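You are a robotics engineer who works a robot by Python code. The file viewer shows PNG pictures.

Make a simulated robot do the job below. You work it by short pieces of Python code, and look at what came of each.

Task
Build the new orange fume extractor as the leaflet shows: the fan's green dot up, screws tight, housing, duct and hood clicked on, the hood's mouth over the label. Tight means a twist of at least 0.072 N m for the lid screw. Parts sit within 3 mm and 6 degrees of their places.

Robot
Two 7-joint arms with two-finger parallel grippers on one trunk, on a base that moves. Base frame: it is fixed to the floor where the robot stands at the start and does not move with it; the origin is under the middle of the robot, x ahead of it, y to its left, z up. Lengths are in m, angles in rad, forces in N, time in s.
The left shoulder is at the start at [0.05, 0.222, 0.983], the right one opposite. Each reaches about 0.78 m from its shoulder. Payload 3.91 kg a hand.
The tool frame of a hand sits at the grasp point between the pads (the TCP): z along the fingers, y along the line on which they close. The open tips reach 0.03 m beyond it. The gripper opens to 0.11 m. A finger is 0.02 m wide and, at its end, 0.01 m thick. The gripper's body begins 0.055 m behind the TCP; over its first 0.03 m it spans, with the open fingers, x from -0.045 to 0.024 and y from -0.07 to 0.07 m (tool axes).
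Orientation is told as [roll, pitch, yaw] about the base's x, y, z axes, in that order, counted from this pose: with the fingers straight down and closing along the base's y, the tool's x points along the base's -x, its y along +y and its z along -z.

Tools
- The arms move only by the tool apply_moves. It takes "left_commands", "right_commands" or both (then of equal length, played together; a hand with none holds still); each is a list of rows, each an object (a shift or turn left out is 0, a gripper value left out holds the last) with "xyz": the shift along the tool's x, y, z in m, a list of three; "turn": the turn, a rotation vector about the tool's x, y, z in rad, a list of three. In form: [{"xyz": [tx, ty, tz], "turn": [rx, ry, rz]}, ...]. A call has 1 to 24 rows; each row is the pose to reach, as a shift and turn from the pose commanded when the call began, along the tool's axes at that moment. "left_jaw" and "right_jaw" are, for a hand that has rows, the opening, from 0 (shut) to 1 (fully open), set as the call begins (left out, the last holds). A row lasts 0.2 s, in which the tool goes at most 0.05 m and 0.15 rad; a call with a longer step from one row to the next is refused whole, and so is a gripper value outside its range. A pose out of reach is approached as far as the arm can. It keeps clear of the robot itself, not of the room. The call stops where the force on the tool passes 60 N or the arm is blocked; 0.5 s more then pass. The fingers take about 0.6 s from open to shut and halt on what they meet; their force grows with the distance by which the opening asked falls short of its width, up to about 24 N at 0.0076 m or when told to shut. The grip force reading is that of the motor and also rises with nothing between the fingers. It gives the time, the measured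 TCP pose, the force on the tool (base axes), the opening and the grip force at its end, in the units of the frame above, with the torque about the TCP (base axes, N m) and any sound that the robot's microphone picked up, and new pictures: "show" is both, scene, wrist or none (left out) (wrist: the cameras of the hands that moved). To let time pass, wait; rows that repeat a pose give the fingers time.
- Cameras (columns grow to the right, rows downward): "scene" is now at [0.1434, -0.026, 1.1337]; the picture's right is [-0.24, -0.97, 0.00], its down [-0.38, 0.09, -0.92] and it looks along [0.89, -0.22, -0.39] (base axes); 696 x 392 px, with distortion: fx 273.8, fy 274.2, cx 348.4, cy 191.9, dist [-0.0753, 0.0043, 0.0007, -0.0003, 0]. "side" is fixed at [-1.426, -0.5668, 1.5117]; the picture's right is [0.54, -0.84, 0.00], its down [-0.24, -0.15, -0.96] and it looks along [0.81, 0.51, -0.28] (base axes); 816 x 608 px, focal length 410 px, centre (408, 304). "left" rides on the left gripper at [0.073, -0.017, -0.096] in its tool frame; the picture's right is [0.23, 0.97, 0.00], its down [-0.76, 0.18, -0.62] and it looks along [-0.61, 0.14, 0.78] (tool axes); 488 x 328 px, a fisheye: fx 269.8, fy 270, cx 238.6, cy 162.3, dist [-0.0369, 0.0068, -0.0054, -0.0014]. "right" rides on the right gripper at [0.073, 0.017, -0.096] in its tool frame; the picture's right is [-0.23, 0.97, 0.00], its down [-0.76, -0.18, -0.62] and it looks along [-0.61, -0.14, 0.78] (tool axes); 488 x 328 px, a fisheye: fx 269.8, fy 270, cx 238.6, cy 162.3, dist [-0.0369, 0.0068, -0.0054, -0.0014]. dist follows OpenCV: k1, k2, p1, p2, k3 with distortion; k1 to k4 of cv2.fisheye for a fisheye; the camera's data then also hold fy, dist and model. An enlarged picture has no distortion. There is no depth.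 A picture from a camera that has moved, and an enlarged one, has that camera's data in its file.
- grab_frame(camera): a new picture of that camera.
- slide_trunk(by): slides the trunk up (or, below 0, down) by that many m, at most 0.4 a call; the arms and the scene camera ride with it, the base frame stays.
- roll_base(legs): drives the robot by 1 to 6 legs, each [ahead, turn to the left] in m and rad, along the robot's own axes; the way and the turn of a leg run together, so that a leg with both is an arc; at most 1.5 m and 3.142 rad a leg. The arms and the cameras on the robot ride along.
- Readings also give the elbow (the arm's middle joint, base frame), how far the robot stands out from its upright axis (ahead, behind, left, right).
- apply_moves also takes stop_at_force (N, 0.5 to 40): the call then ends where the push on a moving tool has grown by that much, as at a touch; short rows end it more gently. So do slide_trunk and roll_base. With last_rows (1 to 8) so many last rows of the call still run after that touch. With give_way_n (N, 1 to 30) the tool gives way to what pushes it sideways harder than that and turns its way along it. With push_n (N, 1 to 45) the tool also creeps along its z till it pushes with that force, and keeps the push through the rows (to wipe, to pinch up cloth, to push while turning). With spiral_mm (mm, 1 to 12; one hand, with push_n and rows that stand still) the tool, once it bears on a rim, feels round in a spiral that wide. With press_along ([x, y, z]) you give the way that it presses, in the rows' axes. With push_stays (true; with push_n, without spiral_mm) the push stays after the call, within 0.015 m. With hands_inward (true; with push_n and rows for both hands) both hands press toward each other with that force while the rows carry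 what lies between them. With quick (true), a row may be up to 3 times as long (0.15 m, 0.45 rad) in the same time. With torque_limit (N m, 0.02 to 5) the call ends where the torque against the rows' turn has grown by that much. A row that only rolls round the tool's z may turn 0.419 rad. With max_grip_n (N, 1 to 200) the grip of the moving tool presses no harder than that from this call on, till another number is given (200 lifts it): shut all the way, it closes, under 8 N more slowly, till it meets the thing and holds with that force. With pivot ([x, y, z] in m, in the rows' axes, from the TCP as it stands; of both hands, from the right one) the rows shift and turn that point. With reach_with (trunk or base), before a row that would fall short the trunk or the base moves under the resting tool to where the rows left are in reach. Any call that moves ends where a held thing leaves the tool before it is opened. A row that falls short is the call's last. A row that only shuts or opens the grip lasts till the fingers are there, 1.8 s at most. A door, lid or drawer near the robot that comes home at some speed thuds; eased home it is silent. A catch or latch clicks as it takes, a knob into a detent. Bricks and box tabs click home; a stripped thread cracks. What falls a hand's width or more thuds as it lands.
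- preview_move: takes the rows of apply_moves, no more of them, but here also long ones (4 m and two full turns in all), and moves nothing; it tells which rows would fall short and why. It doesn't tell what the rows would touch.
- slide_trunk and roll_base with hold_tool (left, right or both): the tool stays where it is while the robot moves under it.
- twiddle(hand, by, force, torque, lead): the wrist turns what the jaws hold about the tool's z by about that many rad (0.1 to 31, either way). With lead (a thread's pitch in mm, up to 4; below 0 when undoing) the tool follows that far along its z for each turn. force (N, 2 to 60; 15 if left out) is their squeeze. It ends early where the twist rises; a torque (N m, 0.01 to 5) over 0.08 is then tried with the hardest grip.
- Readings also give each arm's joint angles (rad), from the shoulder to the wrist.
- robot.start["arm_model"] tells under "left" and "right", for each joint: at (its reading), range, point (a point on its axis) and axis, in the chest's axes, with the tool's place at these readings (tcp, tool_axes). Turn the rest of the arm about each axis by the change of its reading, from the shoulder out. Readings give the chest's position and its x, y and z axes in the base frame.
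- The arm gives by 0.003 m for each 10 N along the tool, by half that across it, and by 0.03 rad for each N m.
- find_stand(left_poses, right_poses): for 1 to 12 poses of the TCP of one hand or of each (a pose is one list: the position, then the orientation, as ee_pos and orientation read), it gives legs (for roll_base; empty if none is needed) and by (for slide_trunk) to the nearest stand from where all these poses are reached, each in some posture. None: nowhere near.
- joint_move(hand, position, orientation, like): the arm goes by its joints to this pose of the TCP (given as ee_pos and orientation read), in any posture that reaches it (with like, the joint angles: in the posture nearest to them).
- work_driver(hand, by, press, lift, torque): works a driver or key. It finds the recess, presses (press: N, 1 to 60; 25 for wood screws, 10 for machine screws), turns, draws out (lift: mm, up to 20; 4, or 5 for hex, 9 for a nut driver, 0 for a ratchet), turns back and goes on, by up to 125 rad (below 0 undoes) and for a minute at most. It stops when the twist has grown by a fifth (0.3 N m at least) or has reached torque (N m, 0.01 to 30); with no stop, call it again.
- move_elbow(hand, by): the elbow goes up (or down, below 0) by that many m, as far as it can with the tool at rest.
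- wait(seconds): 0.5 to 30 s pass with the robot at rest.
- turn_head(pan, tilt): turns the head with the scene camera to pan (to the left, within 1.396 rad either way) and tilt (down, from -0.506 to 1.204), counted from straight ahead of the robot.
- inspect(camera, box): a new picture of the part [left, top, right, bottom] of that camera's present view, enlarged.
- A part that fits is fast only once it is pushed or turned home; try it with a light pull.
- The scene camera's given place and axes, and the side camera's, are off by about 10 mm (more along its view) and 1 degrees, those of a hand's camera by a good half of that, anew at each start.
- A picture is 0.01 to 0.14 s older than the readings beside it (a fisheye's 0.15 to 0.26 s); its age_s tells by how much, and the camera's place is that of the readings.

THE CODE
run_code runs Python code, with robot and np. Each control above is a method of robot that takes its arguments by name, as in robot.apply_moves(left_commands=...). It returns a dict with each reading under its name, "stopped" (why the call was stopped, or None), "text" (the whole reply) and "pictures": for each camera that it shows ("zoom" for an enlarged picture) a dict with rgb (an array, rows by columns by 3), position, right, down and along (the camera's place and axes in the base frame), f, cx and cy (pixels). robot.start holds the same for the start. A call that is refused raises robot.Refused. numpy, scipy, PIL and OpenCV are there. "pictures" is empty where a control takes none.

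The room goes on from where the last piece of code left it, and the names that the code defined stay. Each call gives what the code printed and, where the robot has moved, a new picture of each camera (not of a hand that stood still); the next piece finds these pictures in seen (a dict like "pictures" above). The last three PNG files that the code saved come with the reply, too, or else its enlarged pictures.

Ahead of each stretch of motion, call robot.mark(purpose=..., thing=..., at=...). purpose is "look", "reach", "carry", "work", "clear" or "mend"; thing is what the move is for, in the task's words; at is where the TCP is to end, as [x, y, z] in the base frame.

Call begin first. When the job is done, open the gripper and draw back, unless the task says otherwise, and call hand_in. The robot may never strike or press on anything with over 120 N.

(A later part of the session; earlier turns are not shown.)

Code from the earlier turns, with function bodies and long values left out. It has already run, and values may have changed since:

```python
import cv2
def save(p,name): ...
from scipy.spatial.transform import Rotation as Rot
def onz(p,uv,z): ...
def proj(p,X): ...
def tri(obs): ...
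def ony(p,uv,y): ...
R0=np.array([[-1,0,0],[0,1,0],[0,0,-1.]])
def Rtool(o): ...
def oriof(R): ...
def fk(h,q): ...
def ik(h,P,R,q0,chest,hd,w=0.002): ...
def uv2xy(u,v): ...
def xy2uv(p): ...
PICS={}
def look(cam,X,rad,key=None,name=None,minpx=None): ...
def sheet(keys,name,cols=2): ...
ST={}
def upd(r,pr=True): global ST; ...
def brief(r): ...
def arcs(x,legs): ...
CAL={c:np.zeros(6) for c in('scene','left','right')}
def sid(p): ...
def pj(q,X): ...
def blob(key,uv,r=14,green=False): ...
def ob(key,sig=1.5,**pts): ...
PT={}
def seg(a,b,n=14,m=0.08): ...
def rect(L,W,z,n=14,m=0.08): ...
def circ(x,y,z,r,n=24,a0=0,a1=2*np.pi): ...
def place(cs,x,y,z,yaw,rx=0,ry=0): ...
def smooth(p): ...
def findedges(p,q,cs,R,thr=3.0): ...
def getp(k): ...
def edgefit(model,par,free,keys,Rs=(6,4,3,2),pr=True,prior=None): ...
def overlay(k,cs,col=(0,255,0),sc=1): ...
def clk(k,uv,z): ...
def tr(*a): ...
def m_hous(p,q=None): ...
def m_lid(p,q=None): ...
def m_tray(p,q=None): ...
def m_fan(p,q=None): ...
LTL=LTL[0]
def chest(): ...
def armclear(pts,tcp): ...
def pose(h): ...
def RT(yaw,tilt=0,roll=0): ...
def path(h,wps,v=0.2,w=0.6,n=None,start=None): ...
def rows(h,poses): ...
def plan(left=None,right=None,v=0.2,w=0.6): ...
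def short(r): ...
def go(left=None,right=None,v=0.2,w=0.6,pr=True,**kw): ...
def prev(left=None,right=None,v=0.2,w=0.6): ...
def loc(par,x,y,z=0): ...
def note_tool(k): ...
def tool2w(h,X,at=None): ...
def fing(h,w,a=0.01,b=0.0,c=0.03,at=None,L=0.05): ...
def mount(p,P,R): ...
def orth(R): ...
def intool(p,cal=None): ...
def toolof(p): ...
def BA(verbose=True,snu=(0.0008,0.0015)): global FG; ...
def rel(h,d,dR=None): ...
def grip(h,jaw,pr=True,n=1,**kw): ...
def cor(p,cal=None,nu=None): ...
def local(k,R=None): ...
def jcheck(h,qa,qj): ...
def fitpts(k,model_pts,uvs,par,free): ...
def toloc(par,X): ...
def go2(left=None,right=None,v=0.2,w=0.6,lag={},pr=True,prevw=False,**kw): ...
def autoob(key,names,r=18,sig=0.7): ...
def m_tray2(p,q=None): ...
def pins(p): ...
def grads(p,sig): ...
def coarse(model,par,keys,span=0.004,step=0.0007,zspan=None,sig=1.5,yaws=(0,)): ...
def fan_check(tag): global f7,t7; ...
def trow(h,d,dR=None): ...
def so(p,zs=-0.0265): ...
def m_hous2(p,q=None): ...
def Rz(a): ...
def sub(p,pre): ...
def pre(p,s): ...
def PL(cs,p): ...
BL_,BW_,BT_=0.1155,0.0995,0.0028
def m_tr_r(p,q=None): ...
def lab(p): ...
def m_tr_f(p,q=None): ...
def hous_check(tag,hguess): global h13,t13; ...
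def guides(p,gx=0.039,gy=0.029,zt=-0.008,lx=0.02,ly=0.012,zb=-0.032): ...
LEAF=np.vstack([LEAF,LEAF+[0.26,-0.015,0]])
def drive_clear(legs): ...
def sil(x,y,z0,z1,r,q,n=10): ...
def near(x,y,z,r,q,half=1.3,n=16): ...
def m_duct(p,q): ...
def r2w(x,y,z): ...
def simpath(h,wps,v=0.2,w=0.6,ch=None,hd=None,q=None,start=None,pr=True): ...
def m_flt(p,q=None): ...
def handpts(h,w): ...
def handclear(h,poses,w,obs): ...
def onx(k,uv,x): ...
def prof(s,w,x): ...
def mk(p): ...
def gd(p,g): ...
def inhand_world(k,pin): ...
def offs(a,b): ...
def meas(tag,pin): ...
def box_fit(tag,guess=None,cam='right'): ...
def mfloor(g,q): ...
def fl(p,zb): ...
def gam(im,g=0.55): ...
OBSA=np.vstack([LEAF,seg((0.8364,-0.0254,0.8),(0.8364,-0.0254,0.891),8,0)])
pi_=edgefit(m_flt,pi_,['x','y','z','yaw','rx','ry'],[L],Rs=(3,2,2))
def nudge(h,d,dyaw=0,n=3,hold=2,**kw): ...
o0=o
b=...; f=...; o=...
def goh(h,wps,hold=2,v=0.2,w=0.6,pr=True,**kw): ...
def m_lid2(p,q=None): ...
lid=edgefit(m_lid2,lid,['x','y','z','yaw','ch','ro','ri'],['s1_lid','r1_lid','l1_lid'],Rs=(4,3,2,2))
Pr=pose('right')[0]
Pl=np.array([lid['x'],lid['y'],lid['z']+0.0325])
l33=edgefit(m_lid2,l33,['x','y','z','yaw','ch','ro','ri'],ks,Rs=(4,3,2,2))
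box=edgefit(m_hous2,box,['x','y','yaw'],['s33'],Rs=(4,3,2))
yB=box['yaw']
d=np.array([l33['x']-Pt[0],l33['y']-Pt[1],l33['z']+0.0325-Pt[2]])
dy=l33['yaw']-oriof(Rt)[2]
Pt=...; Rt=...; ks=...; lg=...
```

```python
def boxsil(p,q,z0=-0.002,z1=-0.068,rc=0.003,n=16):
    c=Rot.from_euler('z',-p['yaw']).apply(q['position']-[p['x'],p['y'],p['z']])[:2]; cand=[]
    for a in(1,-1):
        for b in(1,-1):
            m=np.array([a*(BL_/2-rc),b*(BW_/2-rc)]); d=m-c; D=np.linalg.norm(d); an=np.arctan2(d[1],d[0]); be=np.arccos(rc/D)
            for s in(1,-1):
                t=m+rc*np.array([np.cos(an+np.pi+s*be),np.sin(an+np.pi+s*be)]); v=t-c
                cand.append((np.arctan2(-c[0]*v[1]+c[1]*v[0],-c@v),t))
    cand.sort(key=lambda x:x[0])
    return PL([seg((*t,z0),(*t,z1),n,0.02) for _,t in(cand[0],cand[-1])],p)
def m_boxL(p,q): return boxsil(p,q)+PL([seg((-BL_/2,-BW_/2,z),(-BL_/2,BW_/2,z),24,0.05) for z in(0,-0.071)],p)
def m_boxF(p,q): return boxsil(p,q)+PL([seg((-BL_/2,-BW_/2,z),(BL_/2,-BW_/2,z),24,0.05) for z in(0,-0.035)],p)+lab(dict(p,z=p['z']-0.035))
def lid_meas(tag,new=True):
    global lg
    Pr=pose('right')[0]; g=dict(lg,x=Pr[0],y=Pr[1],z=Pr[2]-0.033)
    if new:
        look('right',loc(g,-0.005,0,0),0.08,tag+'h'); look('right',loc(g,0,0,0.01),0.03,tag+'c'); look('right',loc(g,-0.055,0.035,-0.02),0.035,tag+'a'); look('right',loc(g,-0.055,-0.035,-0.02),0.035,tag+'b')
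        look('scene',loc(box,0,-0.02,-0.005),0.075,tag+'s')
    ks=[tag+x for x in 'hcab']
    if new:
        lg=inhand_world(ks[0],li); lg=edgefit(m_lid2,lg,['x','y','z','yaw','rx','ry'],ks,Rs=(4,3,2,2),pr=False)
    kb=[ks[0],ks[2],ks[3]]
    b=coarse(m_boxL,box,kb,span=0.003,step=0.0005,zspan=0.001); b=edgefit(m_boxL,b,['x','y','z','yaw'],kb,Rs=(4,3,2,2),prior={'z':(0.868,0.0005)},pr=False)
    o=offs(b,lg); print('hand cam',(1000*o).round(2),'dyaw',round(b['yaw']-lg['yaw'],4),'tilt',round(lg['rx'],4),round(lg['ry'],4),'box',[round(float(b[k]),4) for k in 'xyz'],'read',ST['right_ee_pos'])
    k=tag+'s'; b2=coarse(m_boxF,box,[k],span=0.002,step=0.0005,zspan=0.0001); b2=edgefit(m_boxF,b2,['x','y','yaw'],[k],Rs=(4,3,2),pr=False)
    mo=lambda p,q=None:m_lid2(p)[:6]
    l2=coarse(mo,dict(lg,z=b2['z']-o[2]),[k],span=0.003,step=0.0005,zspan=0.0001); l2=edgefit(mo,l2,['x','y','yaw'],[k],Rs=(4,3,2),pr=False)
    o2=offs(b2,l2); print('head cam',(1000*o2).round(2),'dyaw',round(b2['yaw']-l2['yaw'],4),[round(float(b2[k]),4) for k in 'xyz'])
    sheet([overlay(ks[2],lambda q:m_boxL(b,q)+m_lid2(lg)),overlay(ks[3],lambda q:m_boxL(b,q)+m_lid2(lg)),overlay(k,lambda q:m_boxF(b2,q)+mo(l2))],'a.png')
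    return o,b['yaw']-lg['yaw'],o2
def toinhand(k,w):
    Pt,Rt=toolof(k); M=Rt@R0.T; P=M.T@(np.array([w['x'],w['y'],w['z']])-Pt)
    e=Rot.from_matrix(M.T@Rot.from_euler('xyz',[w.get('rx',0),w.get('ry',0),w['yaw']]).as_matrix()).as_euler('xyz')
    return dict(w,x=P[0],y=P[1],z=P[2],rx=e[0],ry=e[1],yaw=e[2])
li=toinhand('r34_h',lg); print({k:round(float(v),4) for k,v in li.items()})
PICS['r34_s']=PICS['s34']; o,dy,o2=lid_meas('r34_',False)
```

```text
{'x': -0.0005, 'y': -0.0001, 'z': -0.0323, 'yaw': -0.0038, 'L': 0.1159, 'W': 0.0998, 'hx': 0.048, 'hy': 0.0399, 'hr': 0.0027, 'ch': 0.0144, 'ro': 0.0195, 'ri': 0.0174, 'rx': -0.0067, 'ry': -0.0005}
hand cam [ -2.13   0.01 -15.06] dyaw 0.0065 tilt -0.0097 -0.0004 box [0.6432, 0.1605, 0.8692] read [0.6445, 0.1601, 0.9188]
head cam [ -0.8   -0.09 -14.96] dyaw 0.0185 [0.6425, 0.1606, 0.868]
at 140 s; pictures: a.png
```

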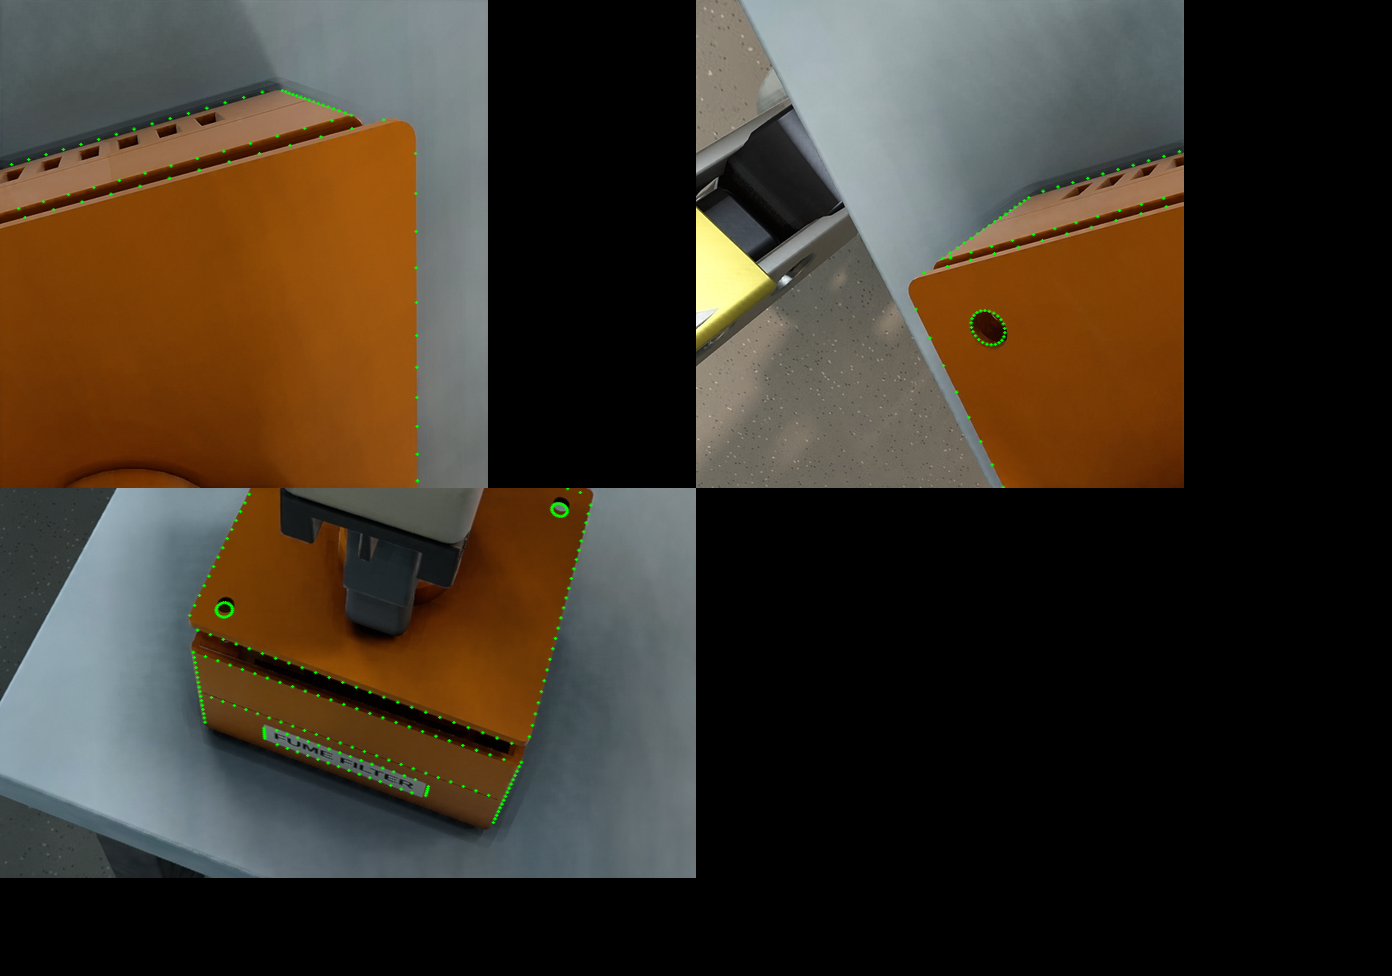

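```python
def nudgeR(h,d,rv,n=3,hold=2,**kw):
    d=np.array(d,float); f=lambda i:min(1,(i+1)/max(1,n-1))
    rw=[trow(h,[d[0]*f(i),d[1]*f(i),d[2]*(i+1)/n],Rot.from_rotvec(np.array(rv)*f(i)).as_matrix()) for i in range(n)]
    r=upd(robot.apply_moves(**{h+'_commands':rw+rw[-1:]*hold},**kw),False)
    if r['stopped'] or 'heard' in r['text']: short(r)
    return r
nudgeR('right',[-0.0017,0,-0.004],0.006*np.array([np.cos(yB),np.sin(yB),0])+[0,0,0.0065])
o,dy,o2=lid_meas('r35_')
if np.hypot(o[0],o[1])<1.5e-3:
    robot.mark(purpose='work',thing='lid',at=[box['x'],box['y'],0.904])
    d=np.array([o[0],o[1],0])*0.8
    r=upd(robot.apply_moves(right_commands=[trow('right',d*0.6,Rz(dy*0.6))]+[trow('right',d,Rz(dy*0.8))]*9,push_n=5),False); short(r)
    o,dy,o2=lid_meas('r36_')
```

```text
hand cam [ -0.44   0.39 -11.74] dyaw -0.0026 tilt 0.0005 0.0038 box [0.642, 0.1603, 0.8692] read [0.6406, 0.1596, 0.9146]
head cam [ -1.34   0.18 -11.64] dyaw -0.0008 [0.6422, 0.1603, 0.868]
t 143.5 stopped: None
  > right joints allow a turn about the tool's z of: [3.142, -3.491]
  > stops so far: 2
  left [0.5367, 0.4017, 1.0026] [0.004, -0.003, 1.935] F [-0.7, 0.0, 0.2] T [-0.01, -0.03, -0.04] w 0.0461 g 23.7 
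     q [2.211, 1.114, -1.916, 2.456, -1.21, 1.517, -0.161] el [0.377, 0.6418, 1.2035]
  right [0.6417, 0.1613, 0.904] [0.004, 0.004, -1.736] F [0.4, -0.6, 3.4] T [-0.05, 0.08, 0.02] w 0.041 g 23.9 
     q [1.868, 0.394, -1.95, 2.129, -1.471, 1.21, 0.492] el [0.707, -0.1025, 1.1947]
  chest [0.3209, 0.1335, 1.1198]
hand cam [0.36 0.35 1.87] dyaw 0.0005 tilt -0.0028 -0.0048 box [0.6422, 0.1615, 0.8721] read [0.6417, 0.1613, 0.904]
head cam [-1.51 -0.88  1.97] dyaw -0.0011 [0.643, 0.1609, 0.868]
at 144 s; pictures: scene, right, side, a.png
```

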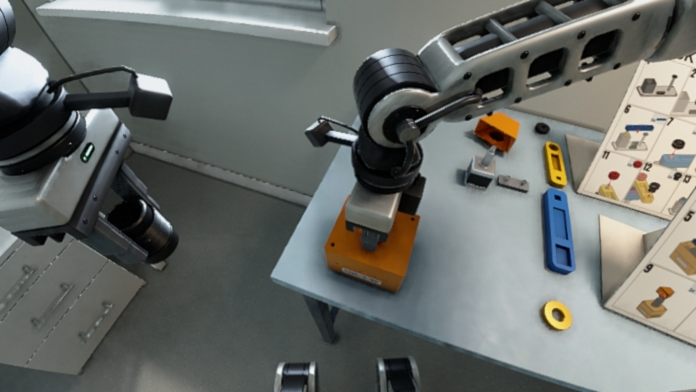

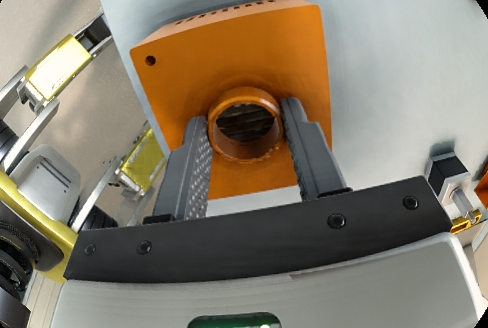

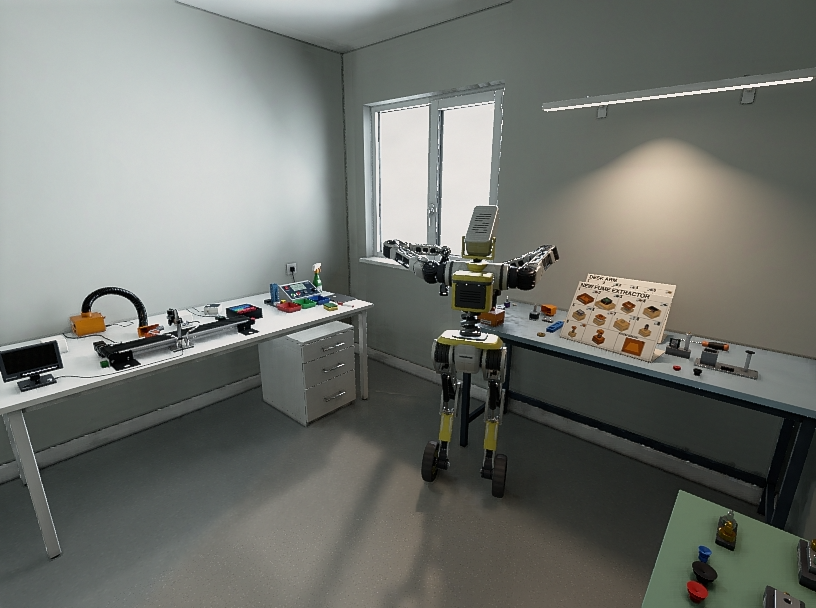

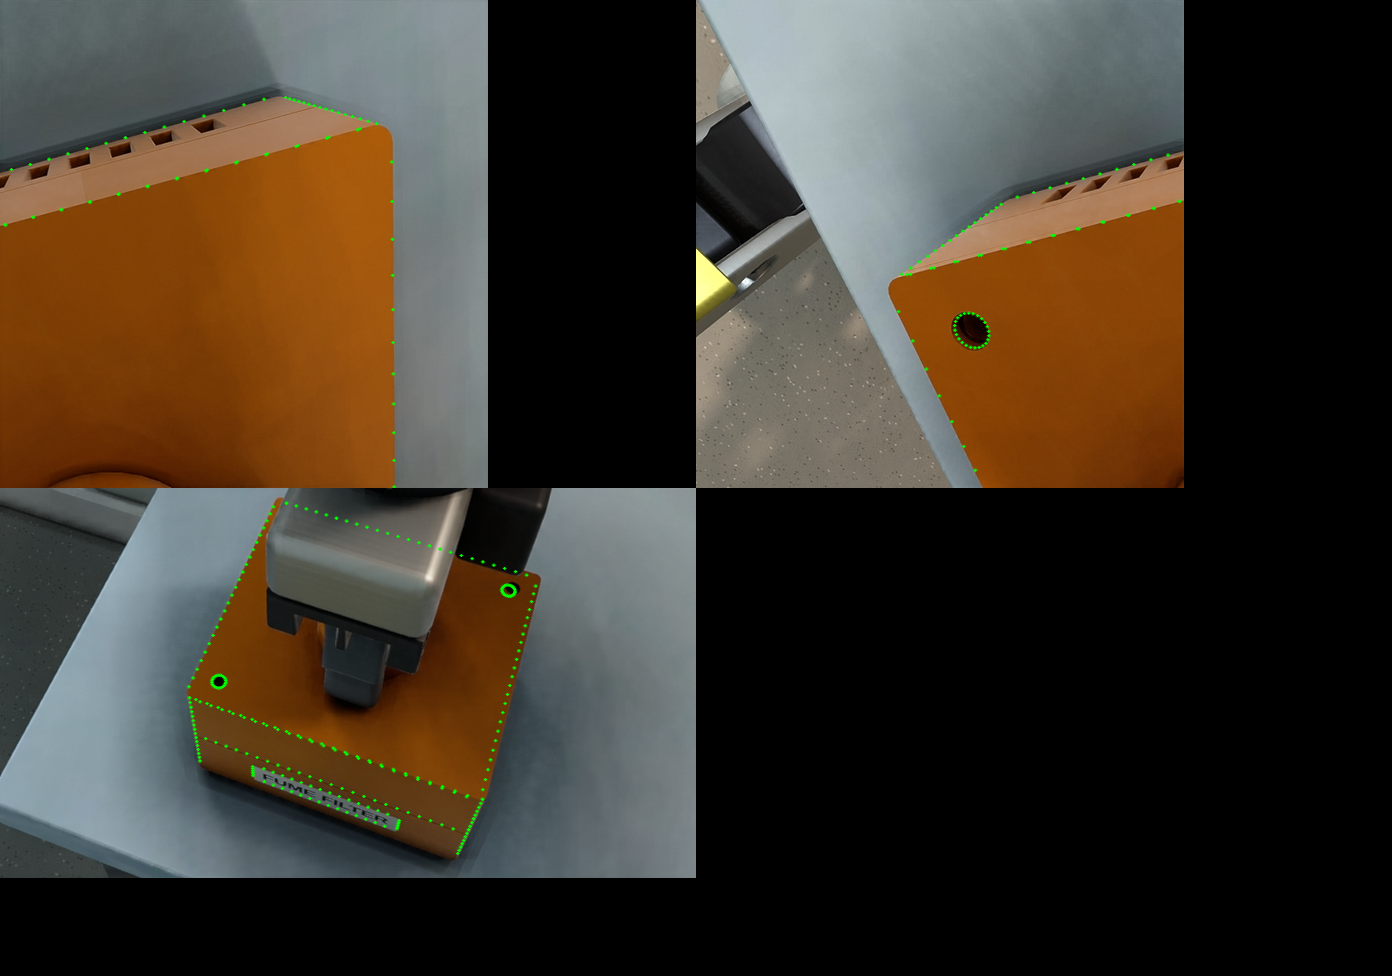

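```python
a=look('scene',loc(box,-0.04,-0.045,0),0.025); b_=look('scene',loc(box,0.04,-0.045,0),0.025); c=look('side',loc(box,0.03,-0.03,-0.02),0.09); d_=look('scene',(PT['SC1']+PT['SC2'])/2,0.035,'s36_scr')
sheet([a,b_,d_,'r29_s'],'a.png'); save(c,'b.png')
```

```text
at 144 s; pictures: a.png, b.png
```

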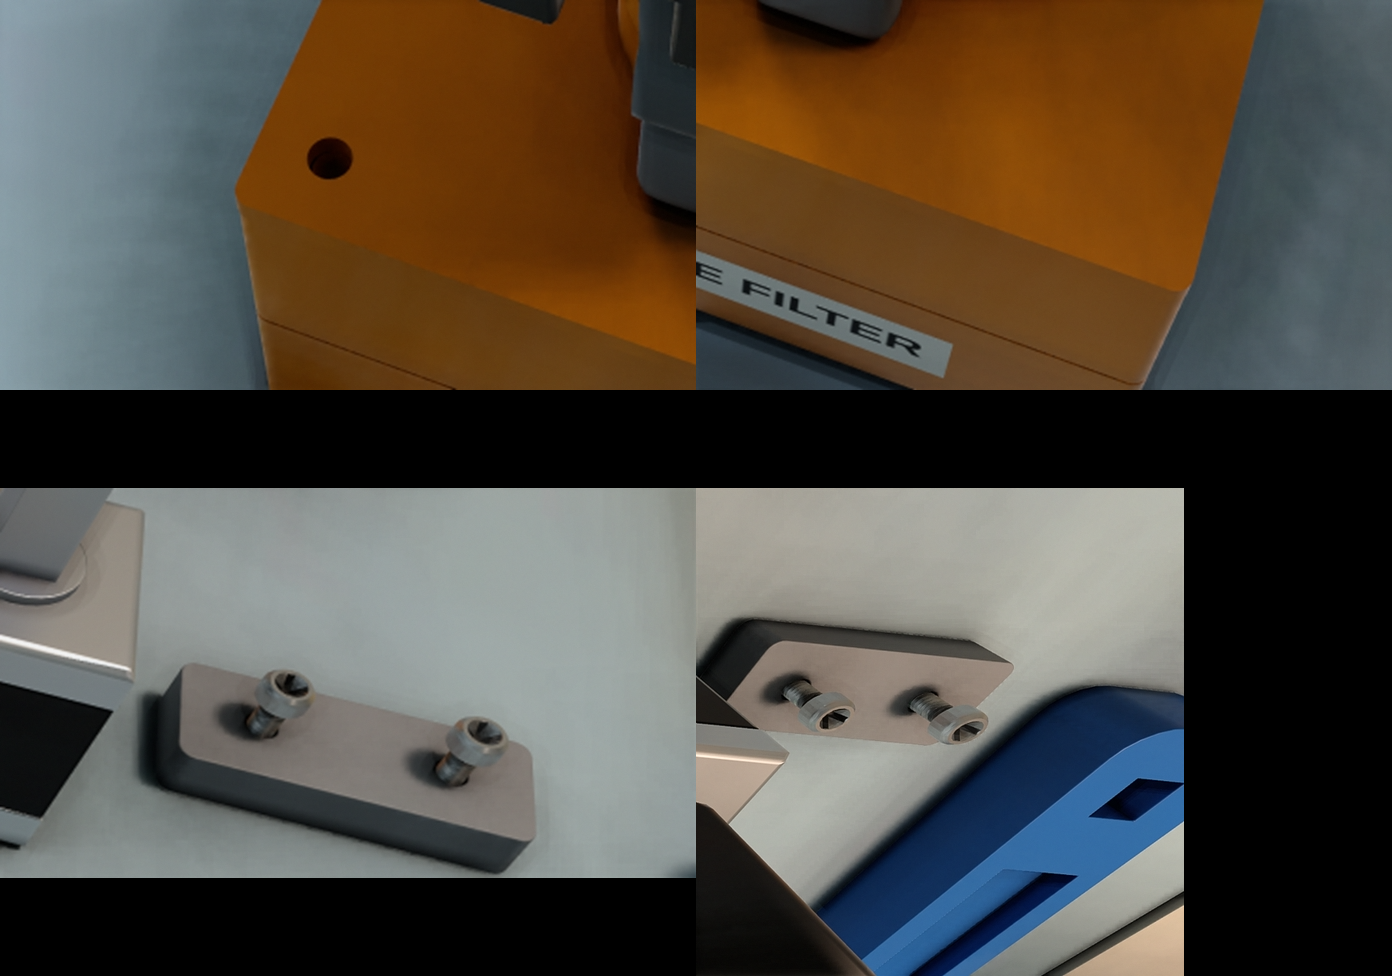

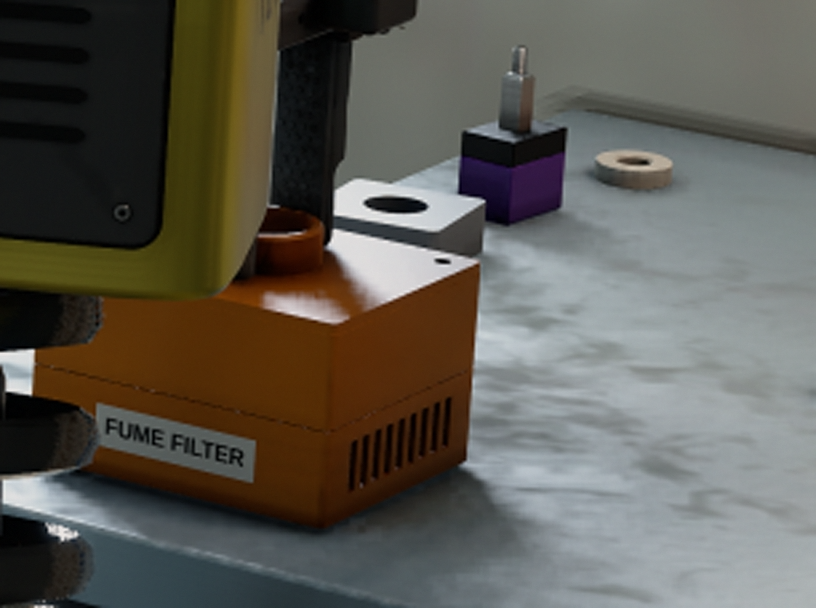

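```python
lidp=dict(lid,x=box['x'],y=box['y'],z=0.8712,yaw=box['yaw'],ch=0.0142,rx=0,ry=0)
print(PT['SC1'],PT['SC2'],tr(('s36_scr',(289,198)),('r29_s',(139,230))),tr(('s36_scr',(484,244)),('r29_s',(269,244))))
Pr=pose('right')[0]; Ps=np.r_[PT['SC2'][:2],0.8445]; yS=-1.745
RW=[([0.72,0.08,0.96],RT(yS)),(Ps+[-0.012,0.015,0.085],RT(yS)),(Ps+[0,0,0.02],RT(yS))]
st=(Pr+[0,0,0.035],pose('right')[1])
cl=handclear('right',path('right',RW+[(Ps,None)],start=st),0.018,OBSA); print(cl); simpath('right',RW+[(Ps,None)],start=st)
if cl.min()>0.02:
    robot.mark(purpose='clear',thing='lid',at=st[0].tolist())
    r=upd(robot.apply_moves(right_commands=[trow('right',[0,0,z]) for z in(0,0,0.012,0.035)],right_jaw=0.47),False)
    robot.mark(purpose='reach',thing='first screw',at=Ps.tolist())
    goh('right',RW,right_jaw=0.17)
    look('right',PT['SC2']-[0,0,0.004],0.014,'r37_s'); look('right',(PT['SC1']+PT['SC2'])/2-[0,0,0.008],0.038,'r37_b'); look('scene',PT['SC2']+[0,0.01,0.005],0.035,'s37_s'); look('scene',loc(lidp,0,0,-0.01),0.08,'s37_l')
    sheet(['r37_s','r37_b','s37_s',overlay('s37_l',m_lid2(lidp))],'a.png')
```

```text
[ 0.8414 -0.084   0.8188] [ 0.8364 -0.1157  0.8188] (array([ 0.8405, -0.0842,  0.8196]), [0.00032028673878715545, 0.0003202867387872]) (array([ 0.8352, -0.1155,  0.8199]), [1.9919425388026917e-05, 1.991942538799686e-05])
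[0.198 0.18  0.162 0.142 0.107 0.071 0.044 0.041 0.058 0.069 0.076 0.063 0.043]
[[ 0.     0.2   -0.411  1.212  0.202  0.389]
 [ 0.     0.199 -0.435  1.212  0.19   0.3  ]
 [ 0.     0.196 -0.46   1.209  0.179  0.199]
 [ 0.     0.191 -0.485  1.205  0.171  0.093]
 [ 0.     0.183 -0.512  1.197  0.164 -0.027]
 [ 0.     0.173 -0.54   1.188  0.153 -0.166]
 [ 0.     0.161 -0.563  1.179  0.14  -0.309]
 [ 0.     0.152 -0.579  1.171  0.125 -0.438]
 [ 0.     0.147 -0.587  1.165  0.111 -0.536]
 [ 0.     0.146 -0.589  1.161  0.1   -0.593]
 [ 0.     0.149 -0.587  1.153  0.082 -0.628]
 [ 0.     0.154 -0.583  1.144  0.068 -0.641]
 [ 0.     0.157 -0.578  1.138  0.061 -0.639]]
t 147.9 stopped: None
  > right joints allow a turn about the tool's z of: [3.665, -2.269]
  > stops so far: 2
  left [0.5366, 0.4019, 1.0028] [0.004, -0.003, 1.935] F [0.2, 0.7, -0.8] T [-0.01, -0.01, -0.01] w 0.0461 g 23.7 
     q [2.211, 1.114, -1.916, 2.456, -1.21, 1.517, -0.161] el [0.377, 0.6418, 1.2035]
  right [0.8327, -0.1173, 0.8652] [-0.005, -0.005, -1.754] F [0.9, 0.6, -0.9] T [0.0, -0.05, 0.01] w 0.0189 g 0.0 
     q [1.806, 1.121, -2.093, 1.681, -1.497, 1.26, -0.634] el [0.6245, -0.2873, 1.1444]
  chest [0.3209, 0.1338, 1.1198]
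at 148 s; pictures: scene, right, side, a.png
```

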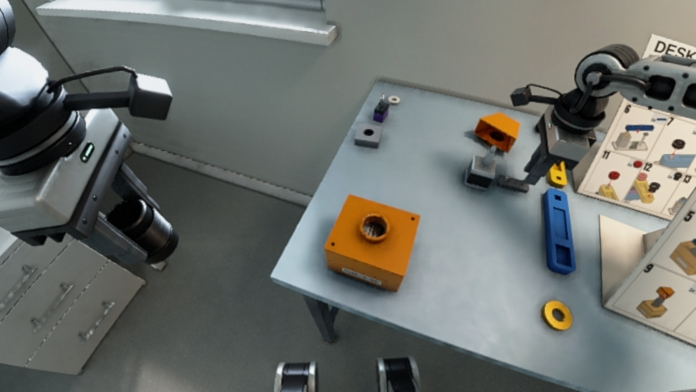

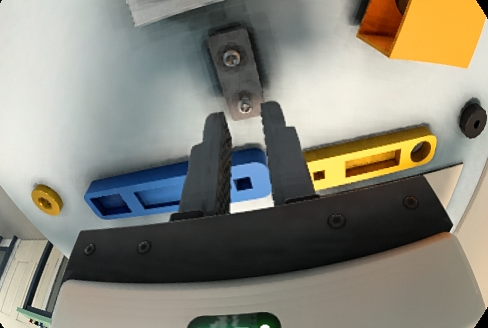

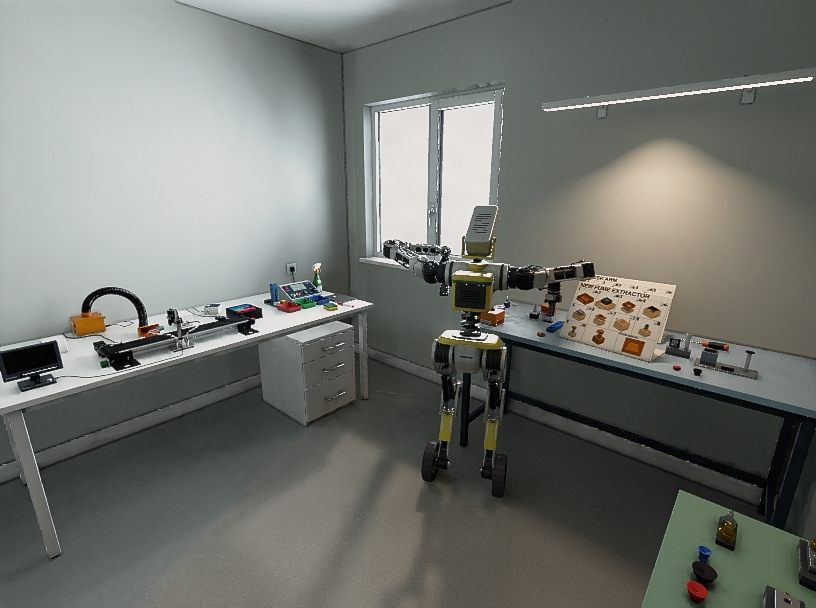

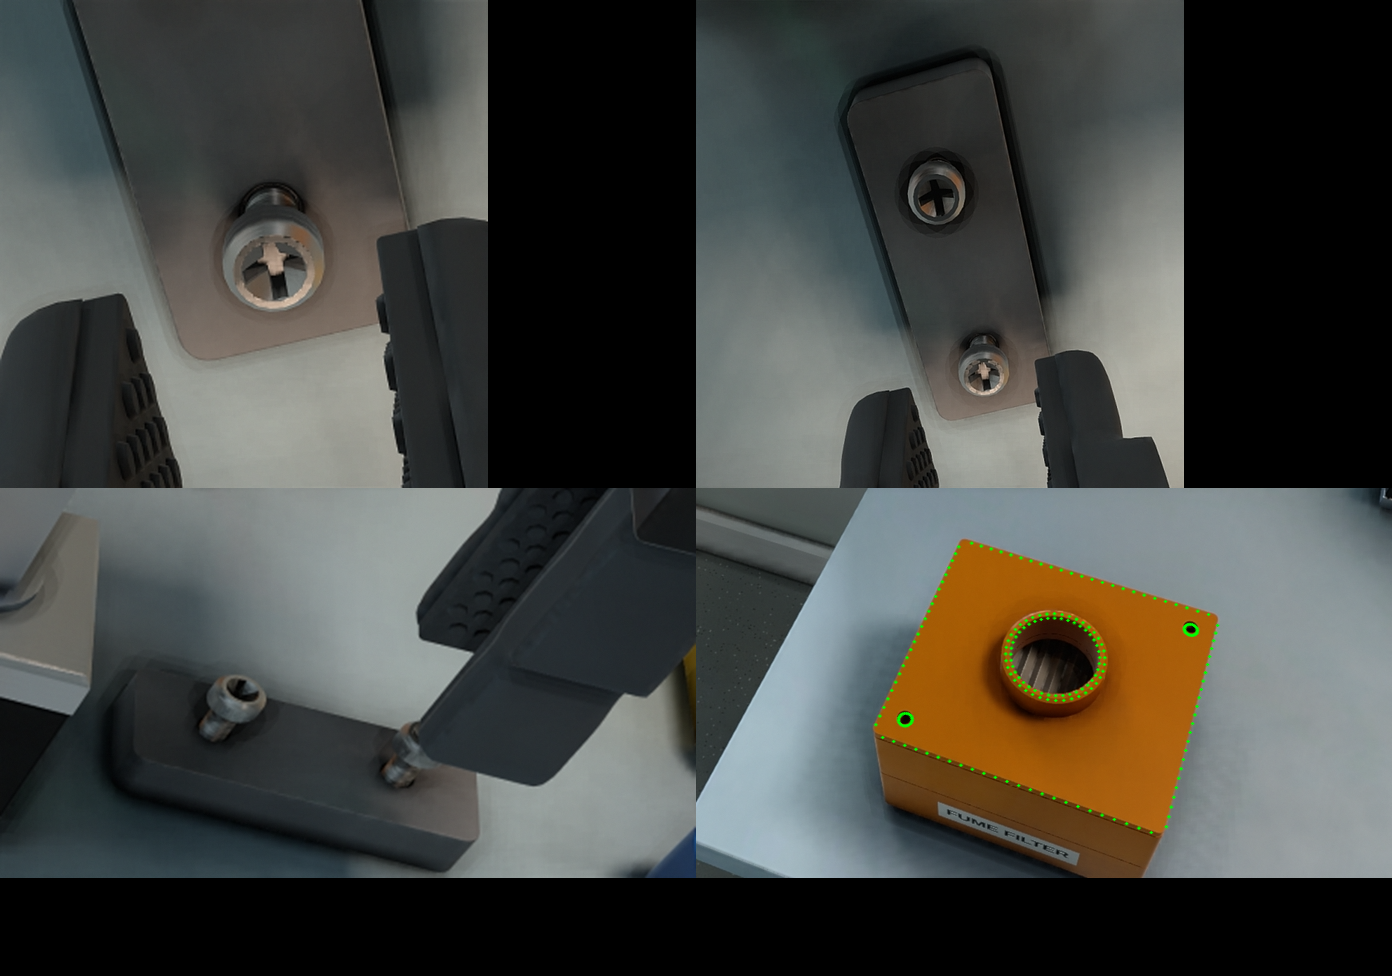

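```python
def myclear(h='right'):
    ch,hd=chest(); p,r,pts=fk(h,ST[h+'_joint angles']); return armclear(pts@Rz(hd).T+ch,Rz(hd)@p+ch)
print(myclear())
r=upd(robot.move_elbow(hand='right',by=0.07),False); short(r); print(myclear())
upd(robot.wait(seconds=0.5),False)
look('right',PT['SC2']-[0,0,0.004],0.014,'r38_s'); look('right',(PT['SC1']+PT['SC2'])/2-[0,0,0.008],0.038,'r38_b'); look('right',PT['SC1']-[0,0,0.004],0.014,'r38_1')
c=look('side',LTL,0.12)
sheet(['r38_s','r38_b','r38_1'],'a.png',3); save(overlay(c,[LEAF[:330]]),'b.png')
```

```text
0.06716455743051639
t 149.0 stopped: None
  > stops so far: 2
  left [0.5368, 0.4019, 1.0025] [0.004, -0.003, 1.935] F [-0.2, 0.3, -0.1] T [0.02, 0.02, -0.03] w 0.0461 g 24.0 
     q [2.215, 1.114, -1.913, 2.454, -1.204, 1.52, -0.162] el [0.3758, 0.6422, 1.2029]
  right [0.834, -0.1189, 0.8654] [-0.004, -0.004, -1.754] F [0.4, 0.2, 0.4] T [-0.01, 0.0, -0.02] w 0.0189 g 0.0 
     q [2.11, 0.983, -2.541, 1.679, -1.299, 1.058, -0.672] el [0.6312, -0.2674, 1.193]
  chest [0.3211, 0.1343, 1.1177]
0.08716243330948521
at 149 s; pictures: scene, side, a.png, b.png
```

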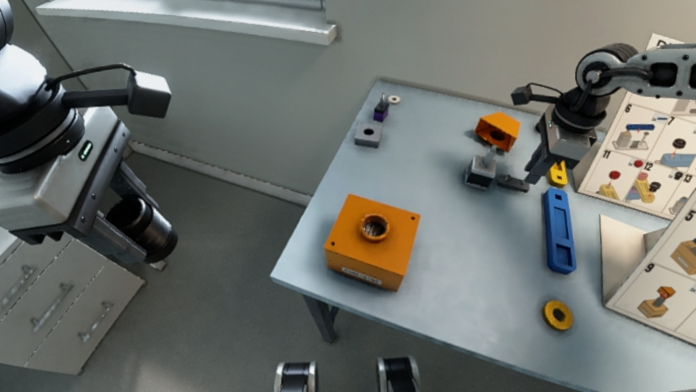

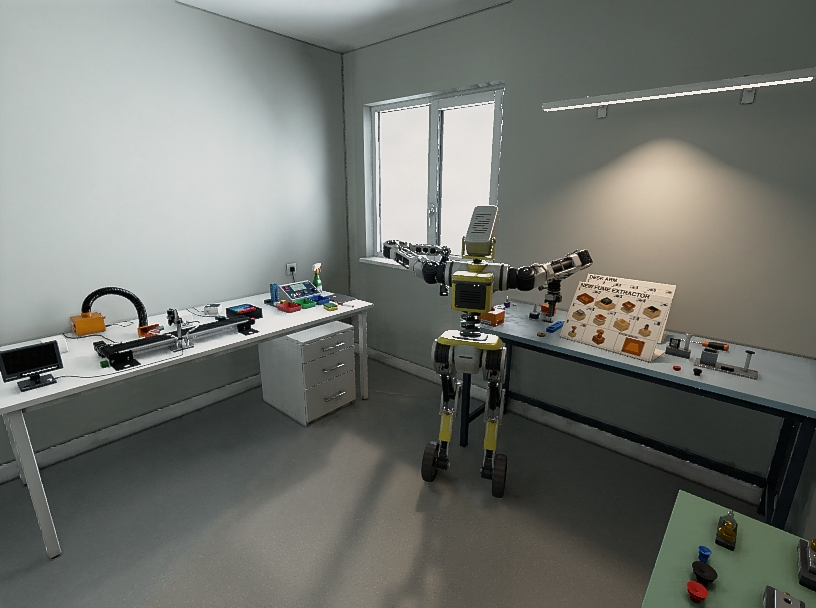

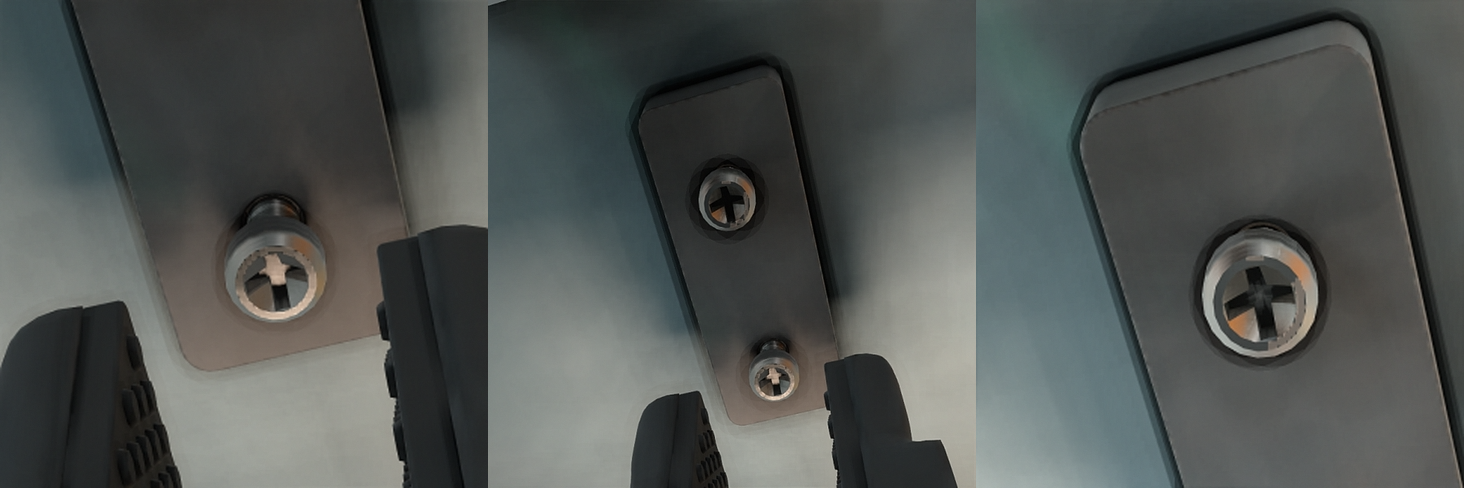

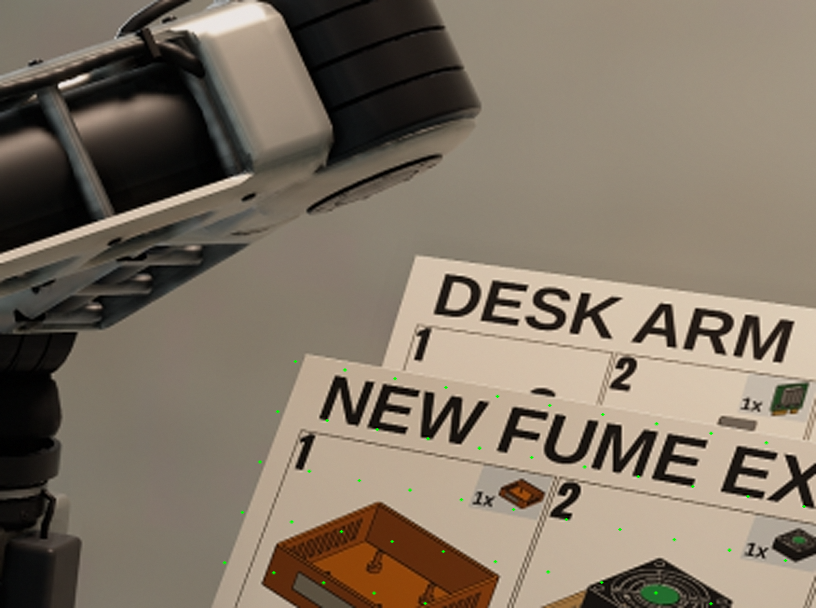

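```python
def m_blk(p,q=None):
    return PL(rect(p['L'],p['W'],0,n=20,m=0.18),p)
blk=dict(x=0.8382,y=-0.0998,z=0.8078,yaw=-1.735,L=0.06,W=0.02,rx=0,ry=0)
print(clk('r38_b',[(152,115),(288,62),(355,400),(235,428)],0.8078))
ksb=['s36_scr','r29_s','r38_b','r37_b','r1_scr']
sn=['s36_scr','r29_s','r38_b','r37_b','r1_scr']
def shift(cs,p,q):
    i=[id(PICS[k]['rgb']) for k in sn].index(id(q['rgb'])); return [c+[p['nx%d'%i],p['ny%d'%i],p['nz%d'%i]] for c in cs]
par=dict(blk); pri={}
for i,k in enumerate(sn):
    c=coarse(m_blk,blk,[k],span=0.002,step=0.0003,zspan=0.0001)
    for a in 'xyz': par['n'+a+str(i)]=c[a]-blk[a]; pri['n'+a+str(i)]=(0,0.0007)
par=edgefit(lambda p,q:shift(m_blk(p),p,q),par,['x','y','z','yaw','L','W']+list(pri),sn,Rs=(6,4,3,2),prior=pri)
sheet([overlay(k,lambda q:shift(m_blk(par),par,q)) for k in sn[:4]],'a.png')
```

```text
[[ 0.8305 -0.071   0.8078]
 [ 0.8533 -0.0728  0.8078]
 [ 0.8426 -0.1322  0.8078]
 [ 0.8185 -0.1284  0.8078]]
{'x': 0.8391, 'y': -0.1001, 'z': 0.8076, 'yaw': -1.7321, 'L': 0.0601, 'W': 0.02, 'rx': 0.0, 'ry': 0.0, 'nx0': 0.0, 'ny0': -0.0016, 'nz0': -0.0029, 'nx1': 0.0, 'ny1': -0.0015, 'nz1': -0.0004, 'nx2': -0.0001, 'ny2': -0.0002, 'nz2': 0.0028, 'nx3': 0.0002, 'ny3': 0.0002, 'nz3': 0.0001, 'nx4': -0.0029, 'ny4': 0.0004, 'nz4': 0.002} n 315 med 0.08
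at 149 s; pictures: a.png
```

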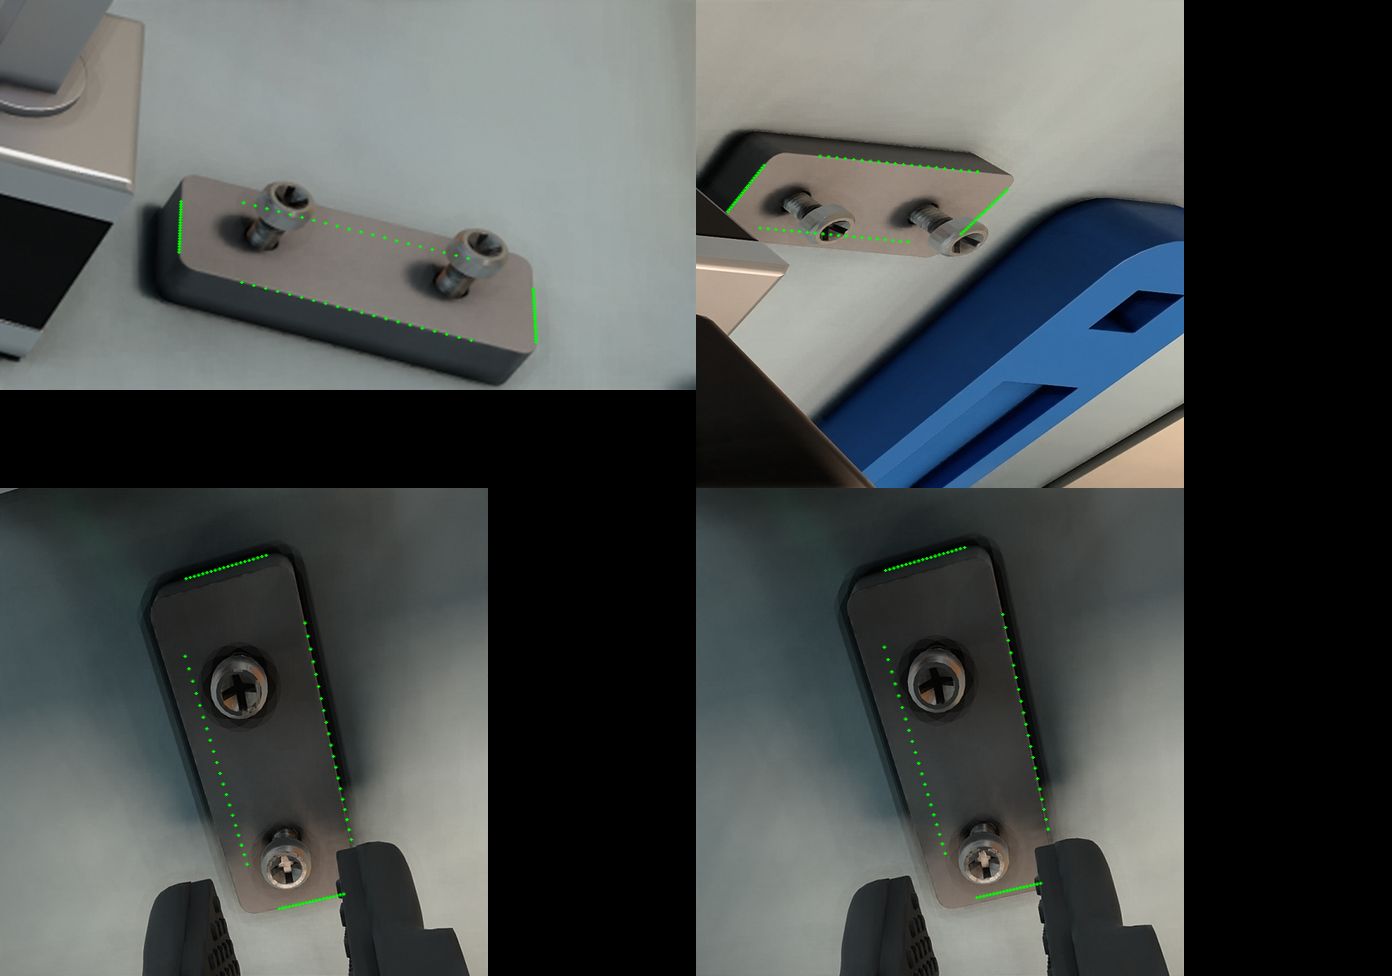

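```python
ob('s36_scr',SC1=(289,198),SC2=(484,244)); ob('r29_s',SC1=(139,230),SC2=(269,244),sig=2); ob('r38_s',SC2=(275,282),sig=1); ob('r38_1',SC1=(286,301),sig=1); ob('r37_s',SC2=(274,272),sig=1); ob('r37_b',SC1=(240,196),sig=1); ob('s37_s',SC1=(242,203))
CAL0={k:v.copy() for k,v in CAL.items()}; side=CAL.pop('side'); BA(); CAL['side']=side
print(PT['SC1'],PT['SC2'],np.linalg.norm(PT['SC1']-PT['SC2']))
SR=dict(rt=0.0036,rr=0.0028,R=0.00475,hc=0.0011,hh=0.0037)
def m_scr(p,q):
    x,y,z=p['x'],p['y'],p['z']
    return [circ(x,y,z,p['rt'],28),circ(x,y,z,p['rr'],24),near(x,y,z-p['hc'],p['R'],q,2.0,24),near(x,y,z-p['hh'],p['R'],q,1.3,16)]
s2=dict(zip('xyz',PT['SC2']),yaw=0,**SR); s1=dict(zip('xyz',PT['SC1']),yaw=0,**SR)
def crop(k,cs,X,sc=3,r=80):
    p=getp(k); u=pj(cor(p),X)[0]; im=overlay(k,cs,sc=sc); x,y=int(u[0]*sc),int(u[1]*sc); R=r*sc
    im=cv2.copyMakeBorder(im,R,R,R,R,cv2.BORDER_CONSTANT); return im[y:y+2*R,x:x+2*R]
sheet([crop('r38_s',lambda q:m_scr(s2,q),PT['SC2']),crop('r38_1',lambda q:m_scr(s1,q),PT['SC1']),crop('s36_scr',lambda q:m_scr(s2,q),PT['SC2'],6,40),crop('r29_s',lambda q:m_scr(s1,q),PT['SC1'],6,40)],'a.png')
```

```text
rms 0.4564741987058056 fing 0.9584724277942817 [ 9.5836  0.6429 30.0317]
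scene [-0.4 -6.4  0.3 -6.4 -6.4 -4. ] sd [1.  1.1 1.  2.1 1.7 1.8]
left [ 1.6 -1.7 -2.6  2.1 -4.3 -0.3] sd [0.3 0.5 0.9 2.  1.9 1.6]
right [-3.8  1.8 -5.6 -4.9 -1.5  5.2] sd [0.3 0.5 0.8 1.8 1.5 1.5]
left [0.3097 0.1107 1.1879] [0.4 0.2 0.3 0.1 0.4 0.5]
left [0.541  0.2165 0.9724] [-0.5 -1.  -0.3  0.8 -0.6  0.4]
left [0.6195 0.2655 1.3191] [-0.   0.3  0.1 -0.8 -0.1  0.3]
right [ 0.2091 -0.1738  1.1888] [-0.   0.3  0.  -0.6  0.   0.6]
right [ 0.5208 -0.0199  1.319 ] [-0.3  0.  -0.  -0.1 -0.5 -0.1]
right [ 0.5209 -0.0199  1.3189] [-0.5 -0.1  0.  -0.3 -0.2 -0.3]
right [ 0.5345 -0.0252  1.1939] [ 0.  -0.2 -0.   0.7  0.2 -0.3]
right [ 0.8637 -0.0494  0.9596] [ 0.2 -0.8 -0.8  0.4  0.3 -0.2]
right [ 0.8641 -0.0486  0.9596] [ 0.2 -0.4  0.4  0.2 -0.1  0.3]
right [0.8649 0.04   0.9516] [-0.3  0.6 -0.5 -0.3 -0.1 -0.7]
right [0.9538 0.0843 0.9595] [-0.3  0.3  0.1 -0.2 -0.2  0.2]
scene [ 0.1434 -0.026   1.1337] [ 0.1  0.  -0.3  0.2  0.1 -0.1]
scene [0.4345 0.1497 1.2138] [ 0.  -0.2  0.2 -0.1  0.3 -0.1]
scene [0.4419 0.1583 1.2189] [ 0.   0.   0.1  0.  -0.1  0.1]
scene [0.4419 0.1585 1.219 ] [-0.1  0.1  0.1 -0.2 -0.4  0.1]
[ 0.8402 -0.0845  0.8201] [ 0.8349 -0.1159  0.8204] 0.0318700379734787
at 149 s; pictures: a.png
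```

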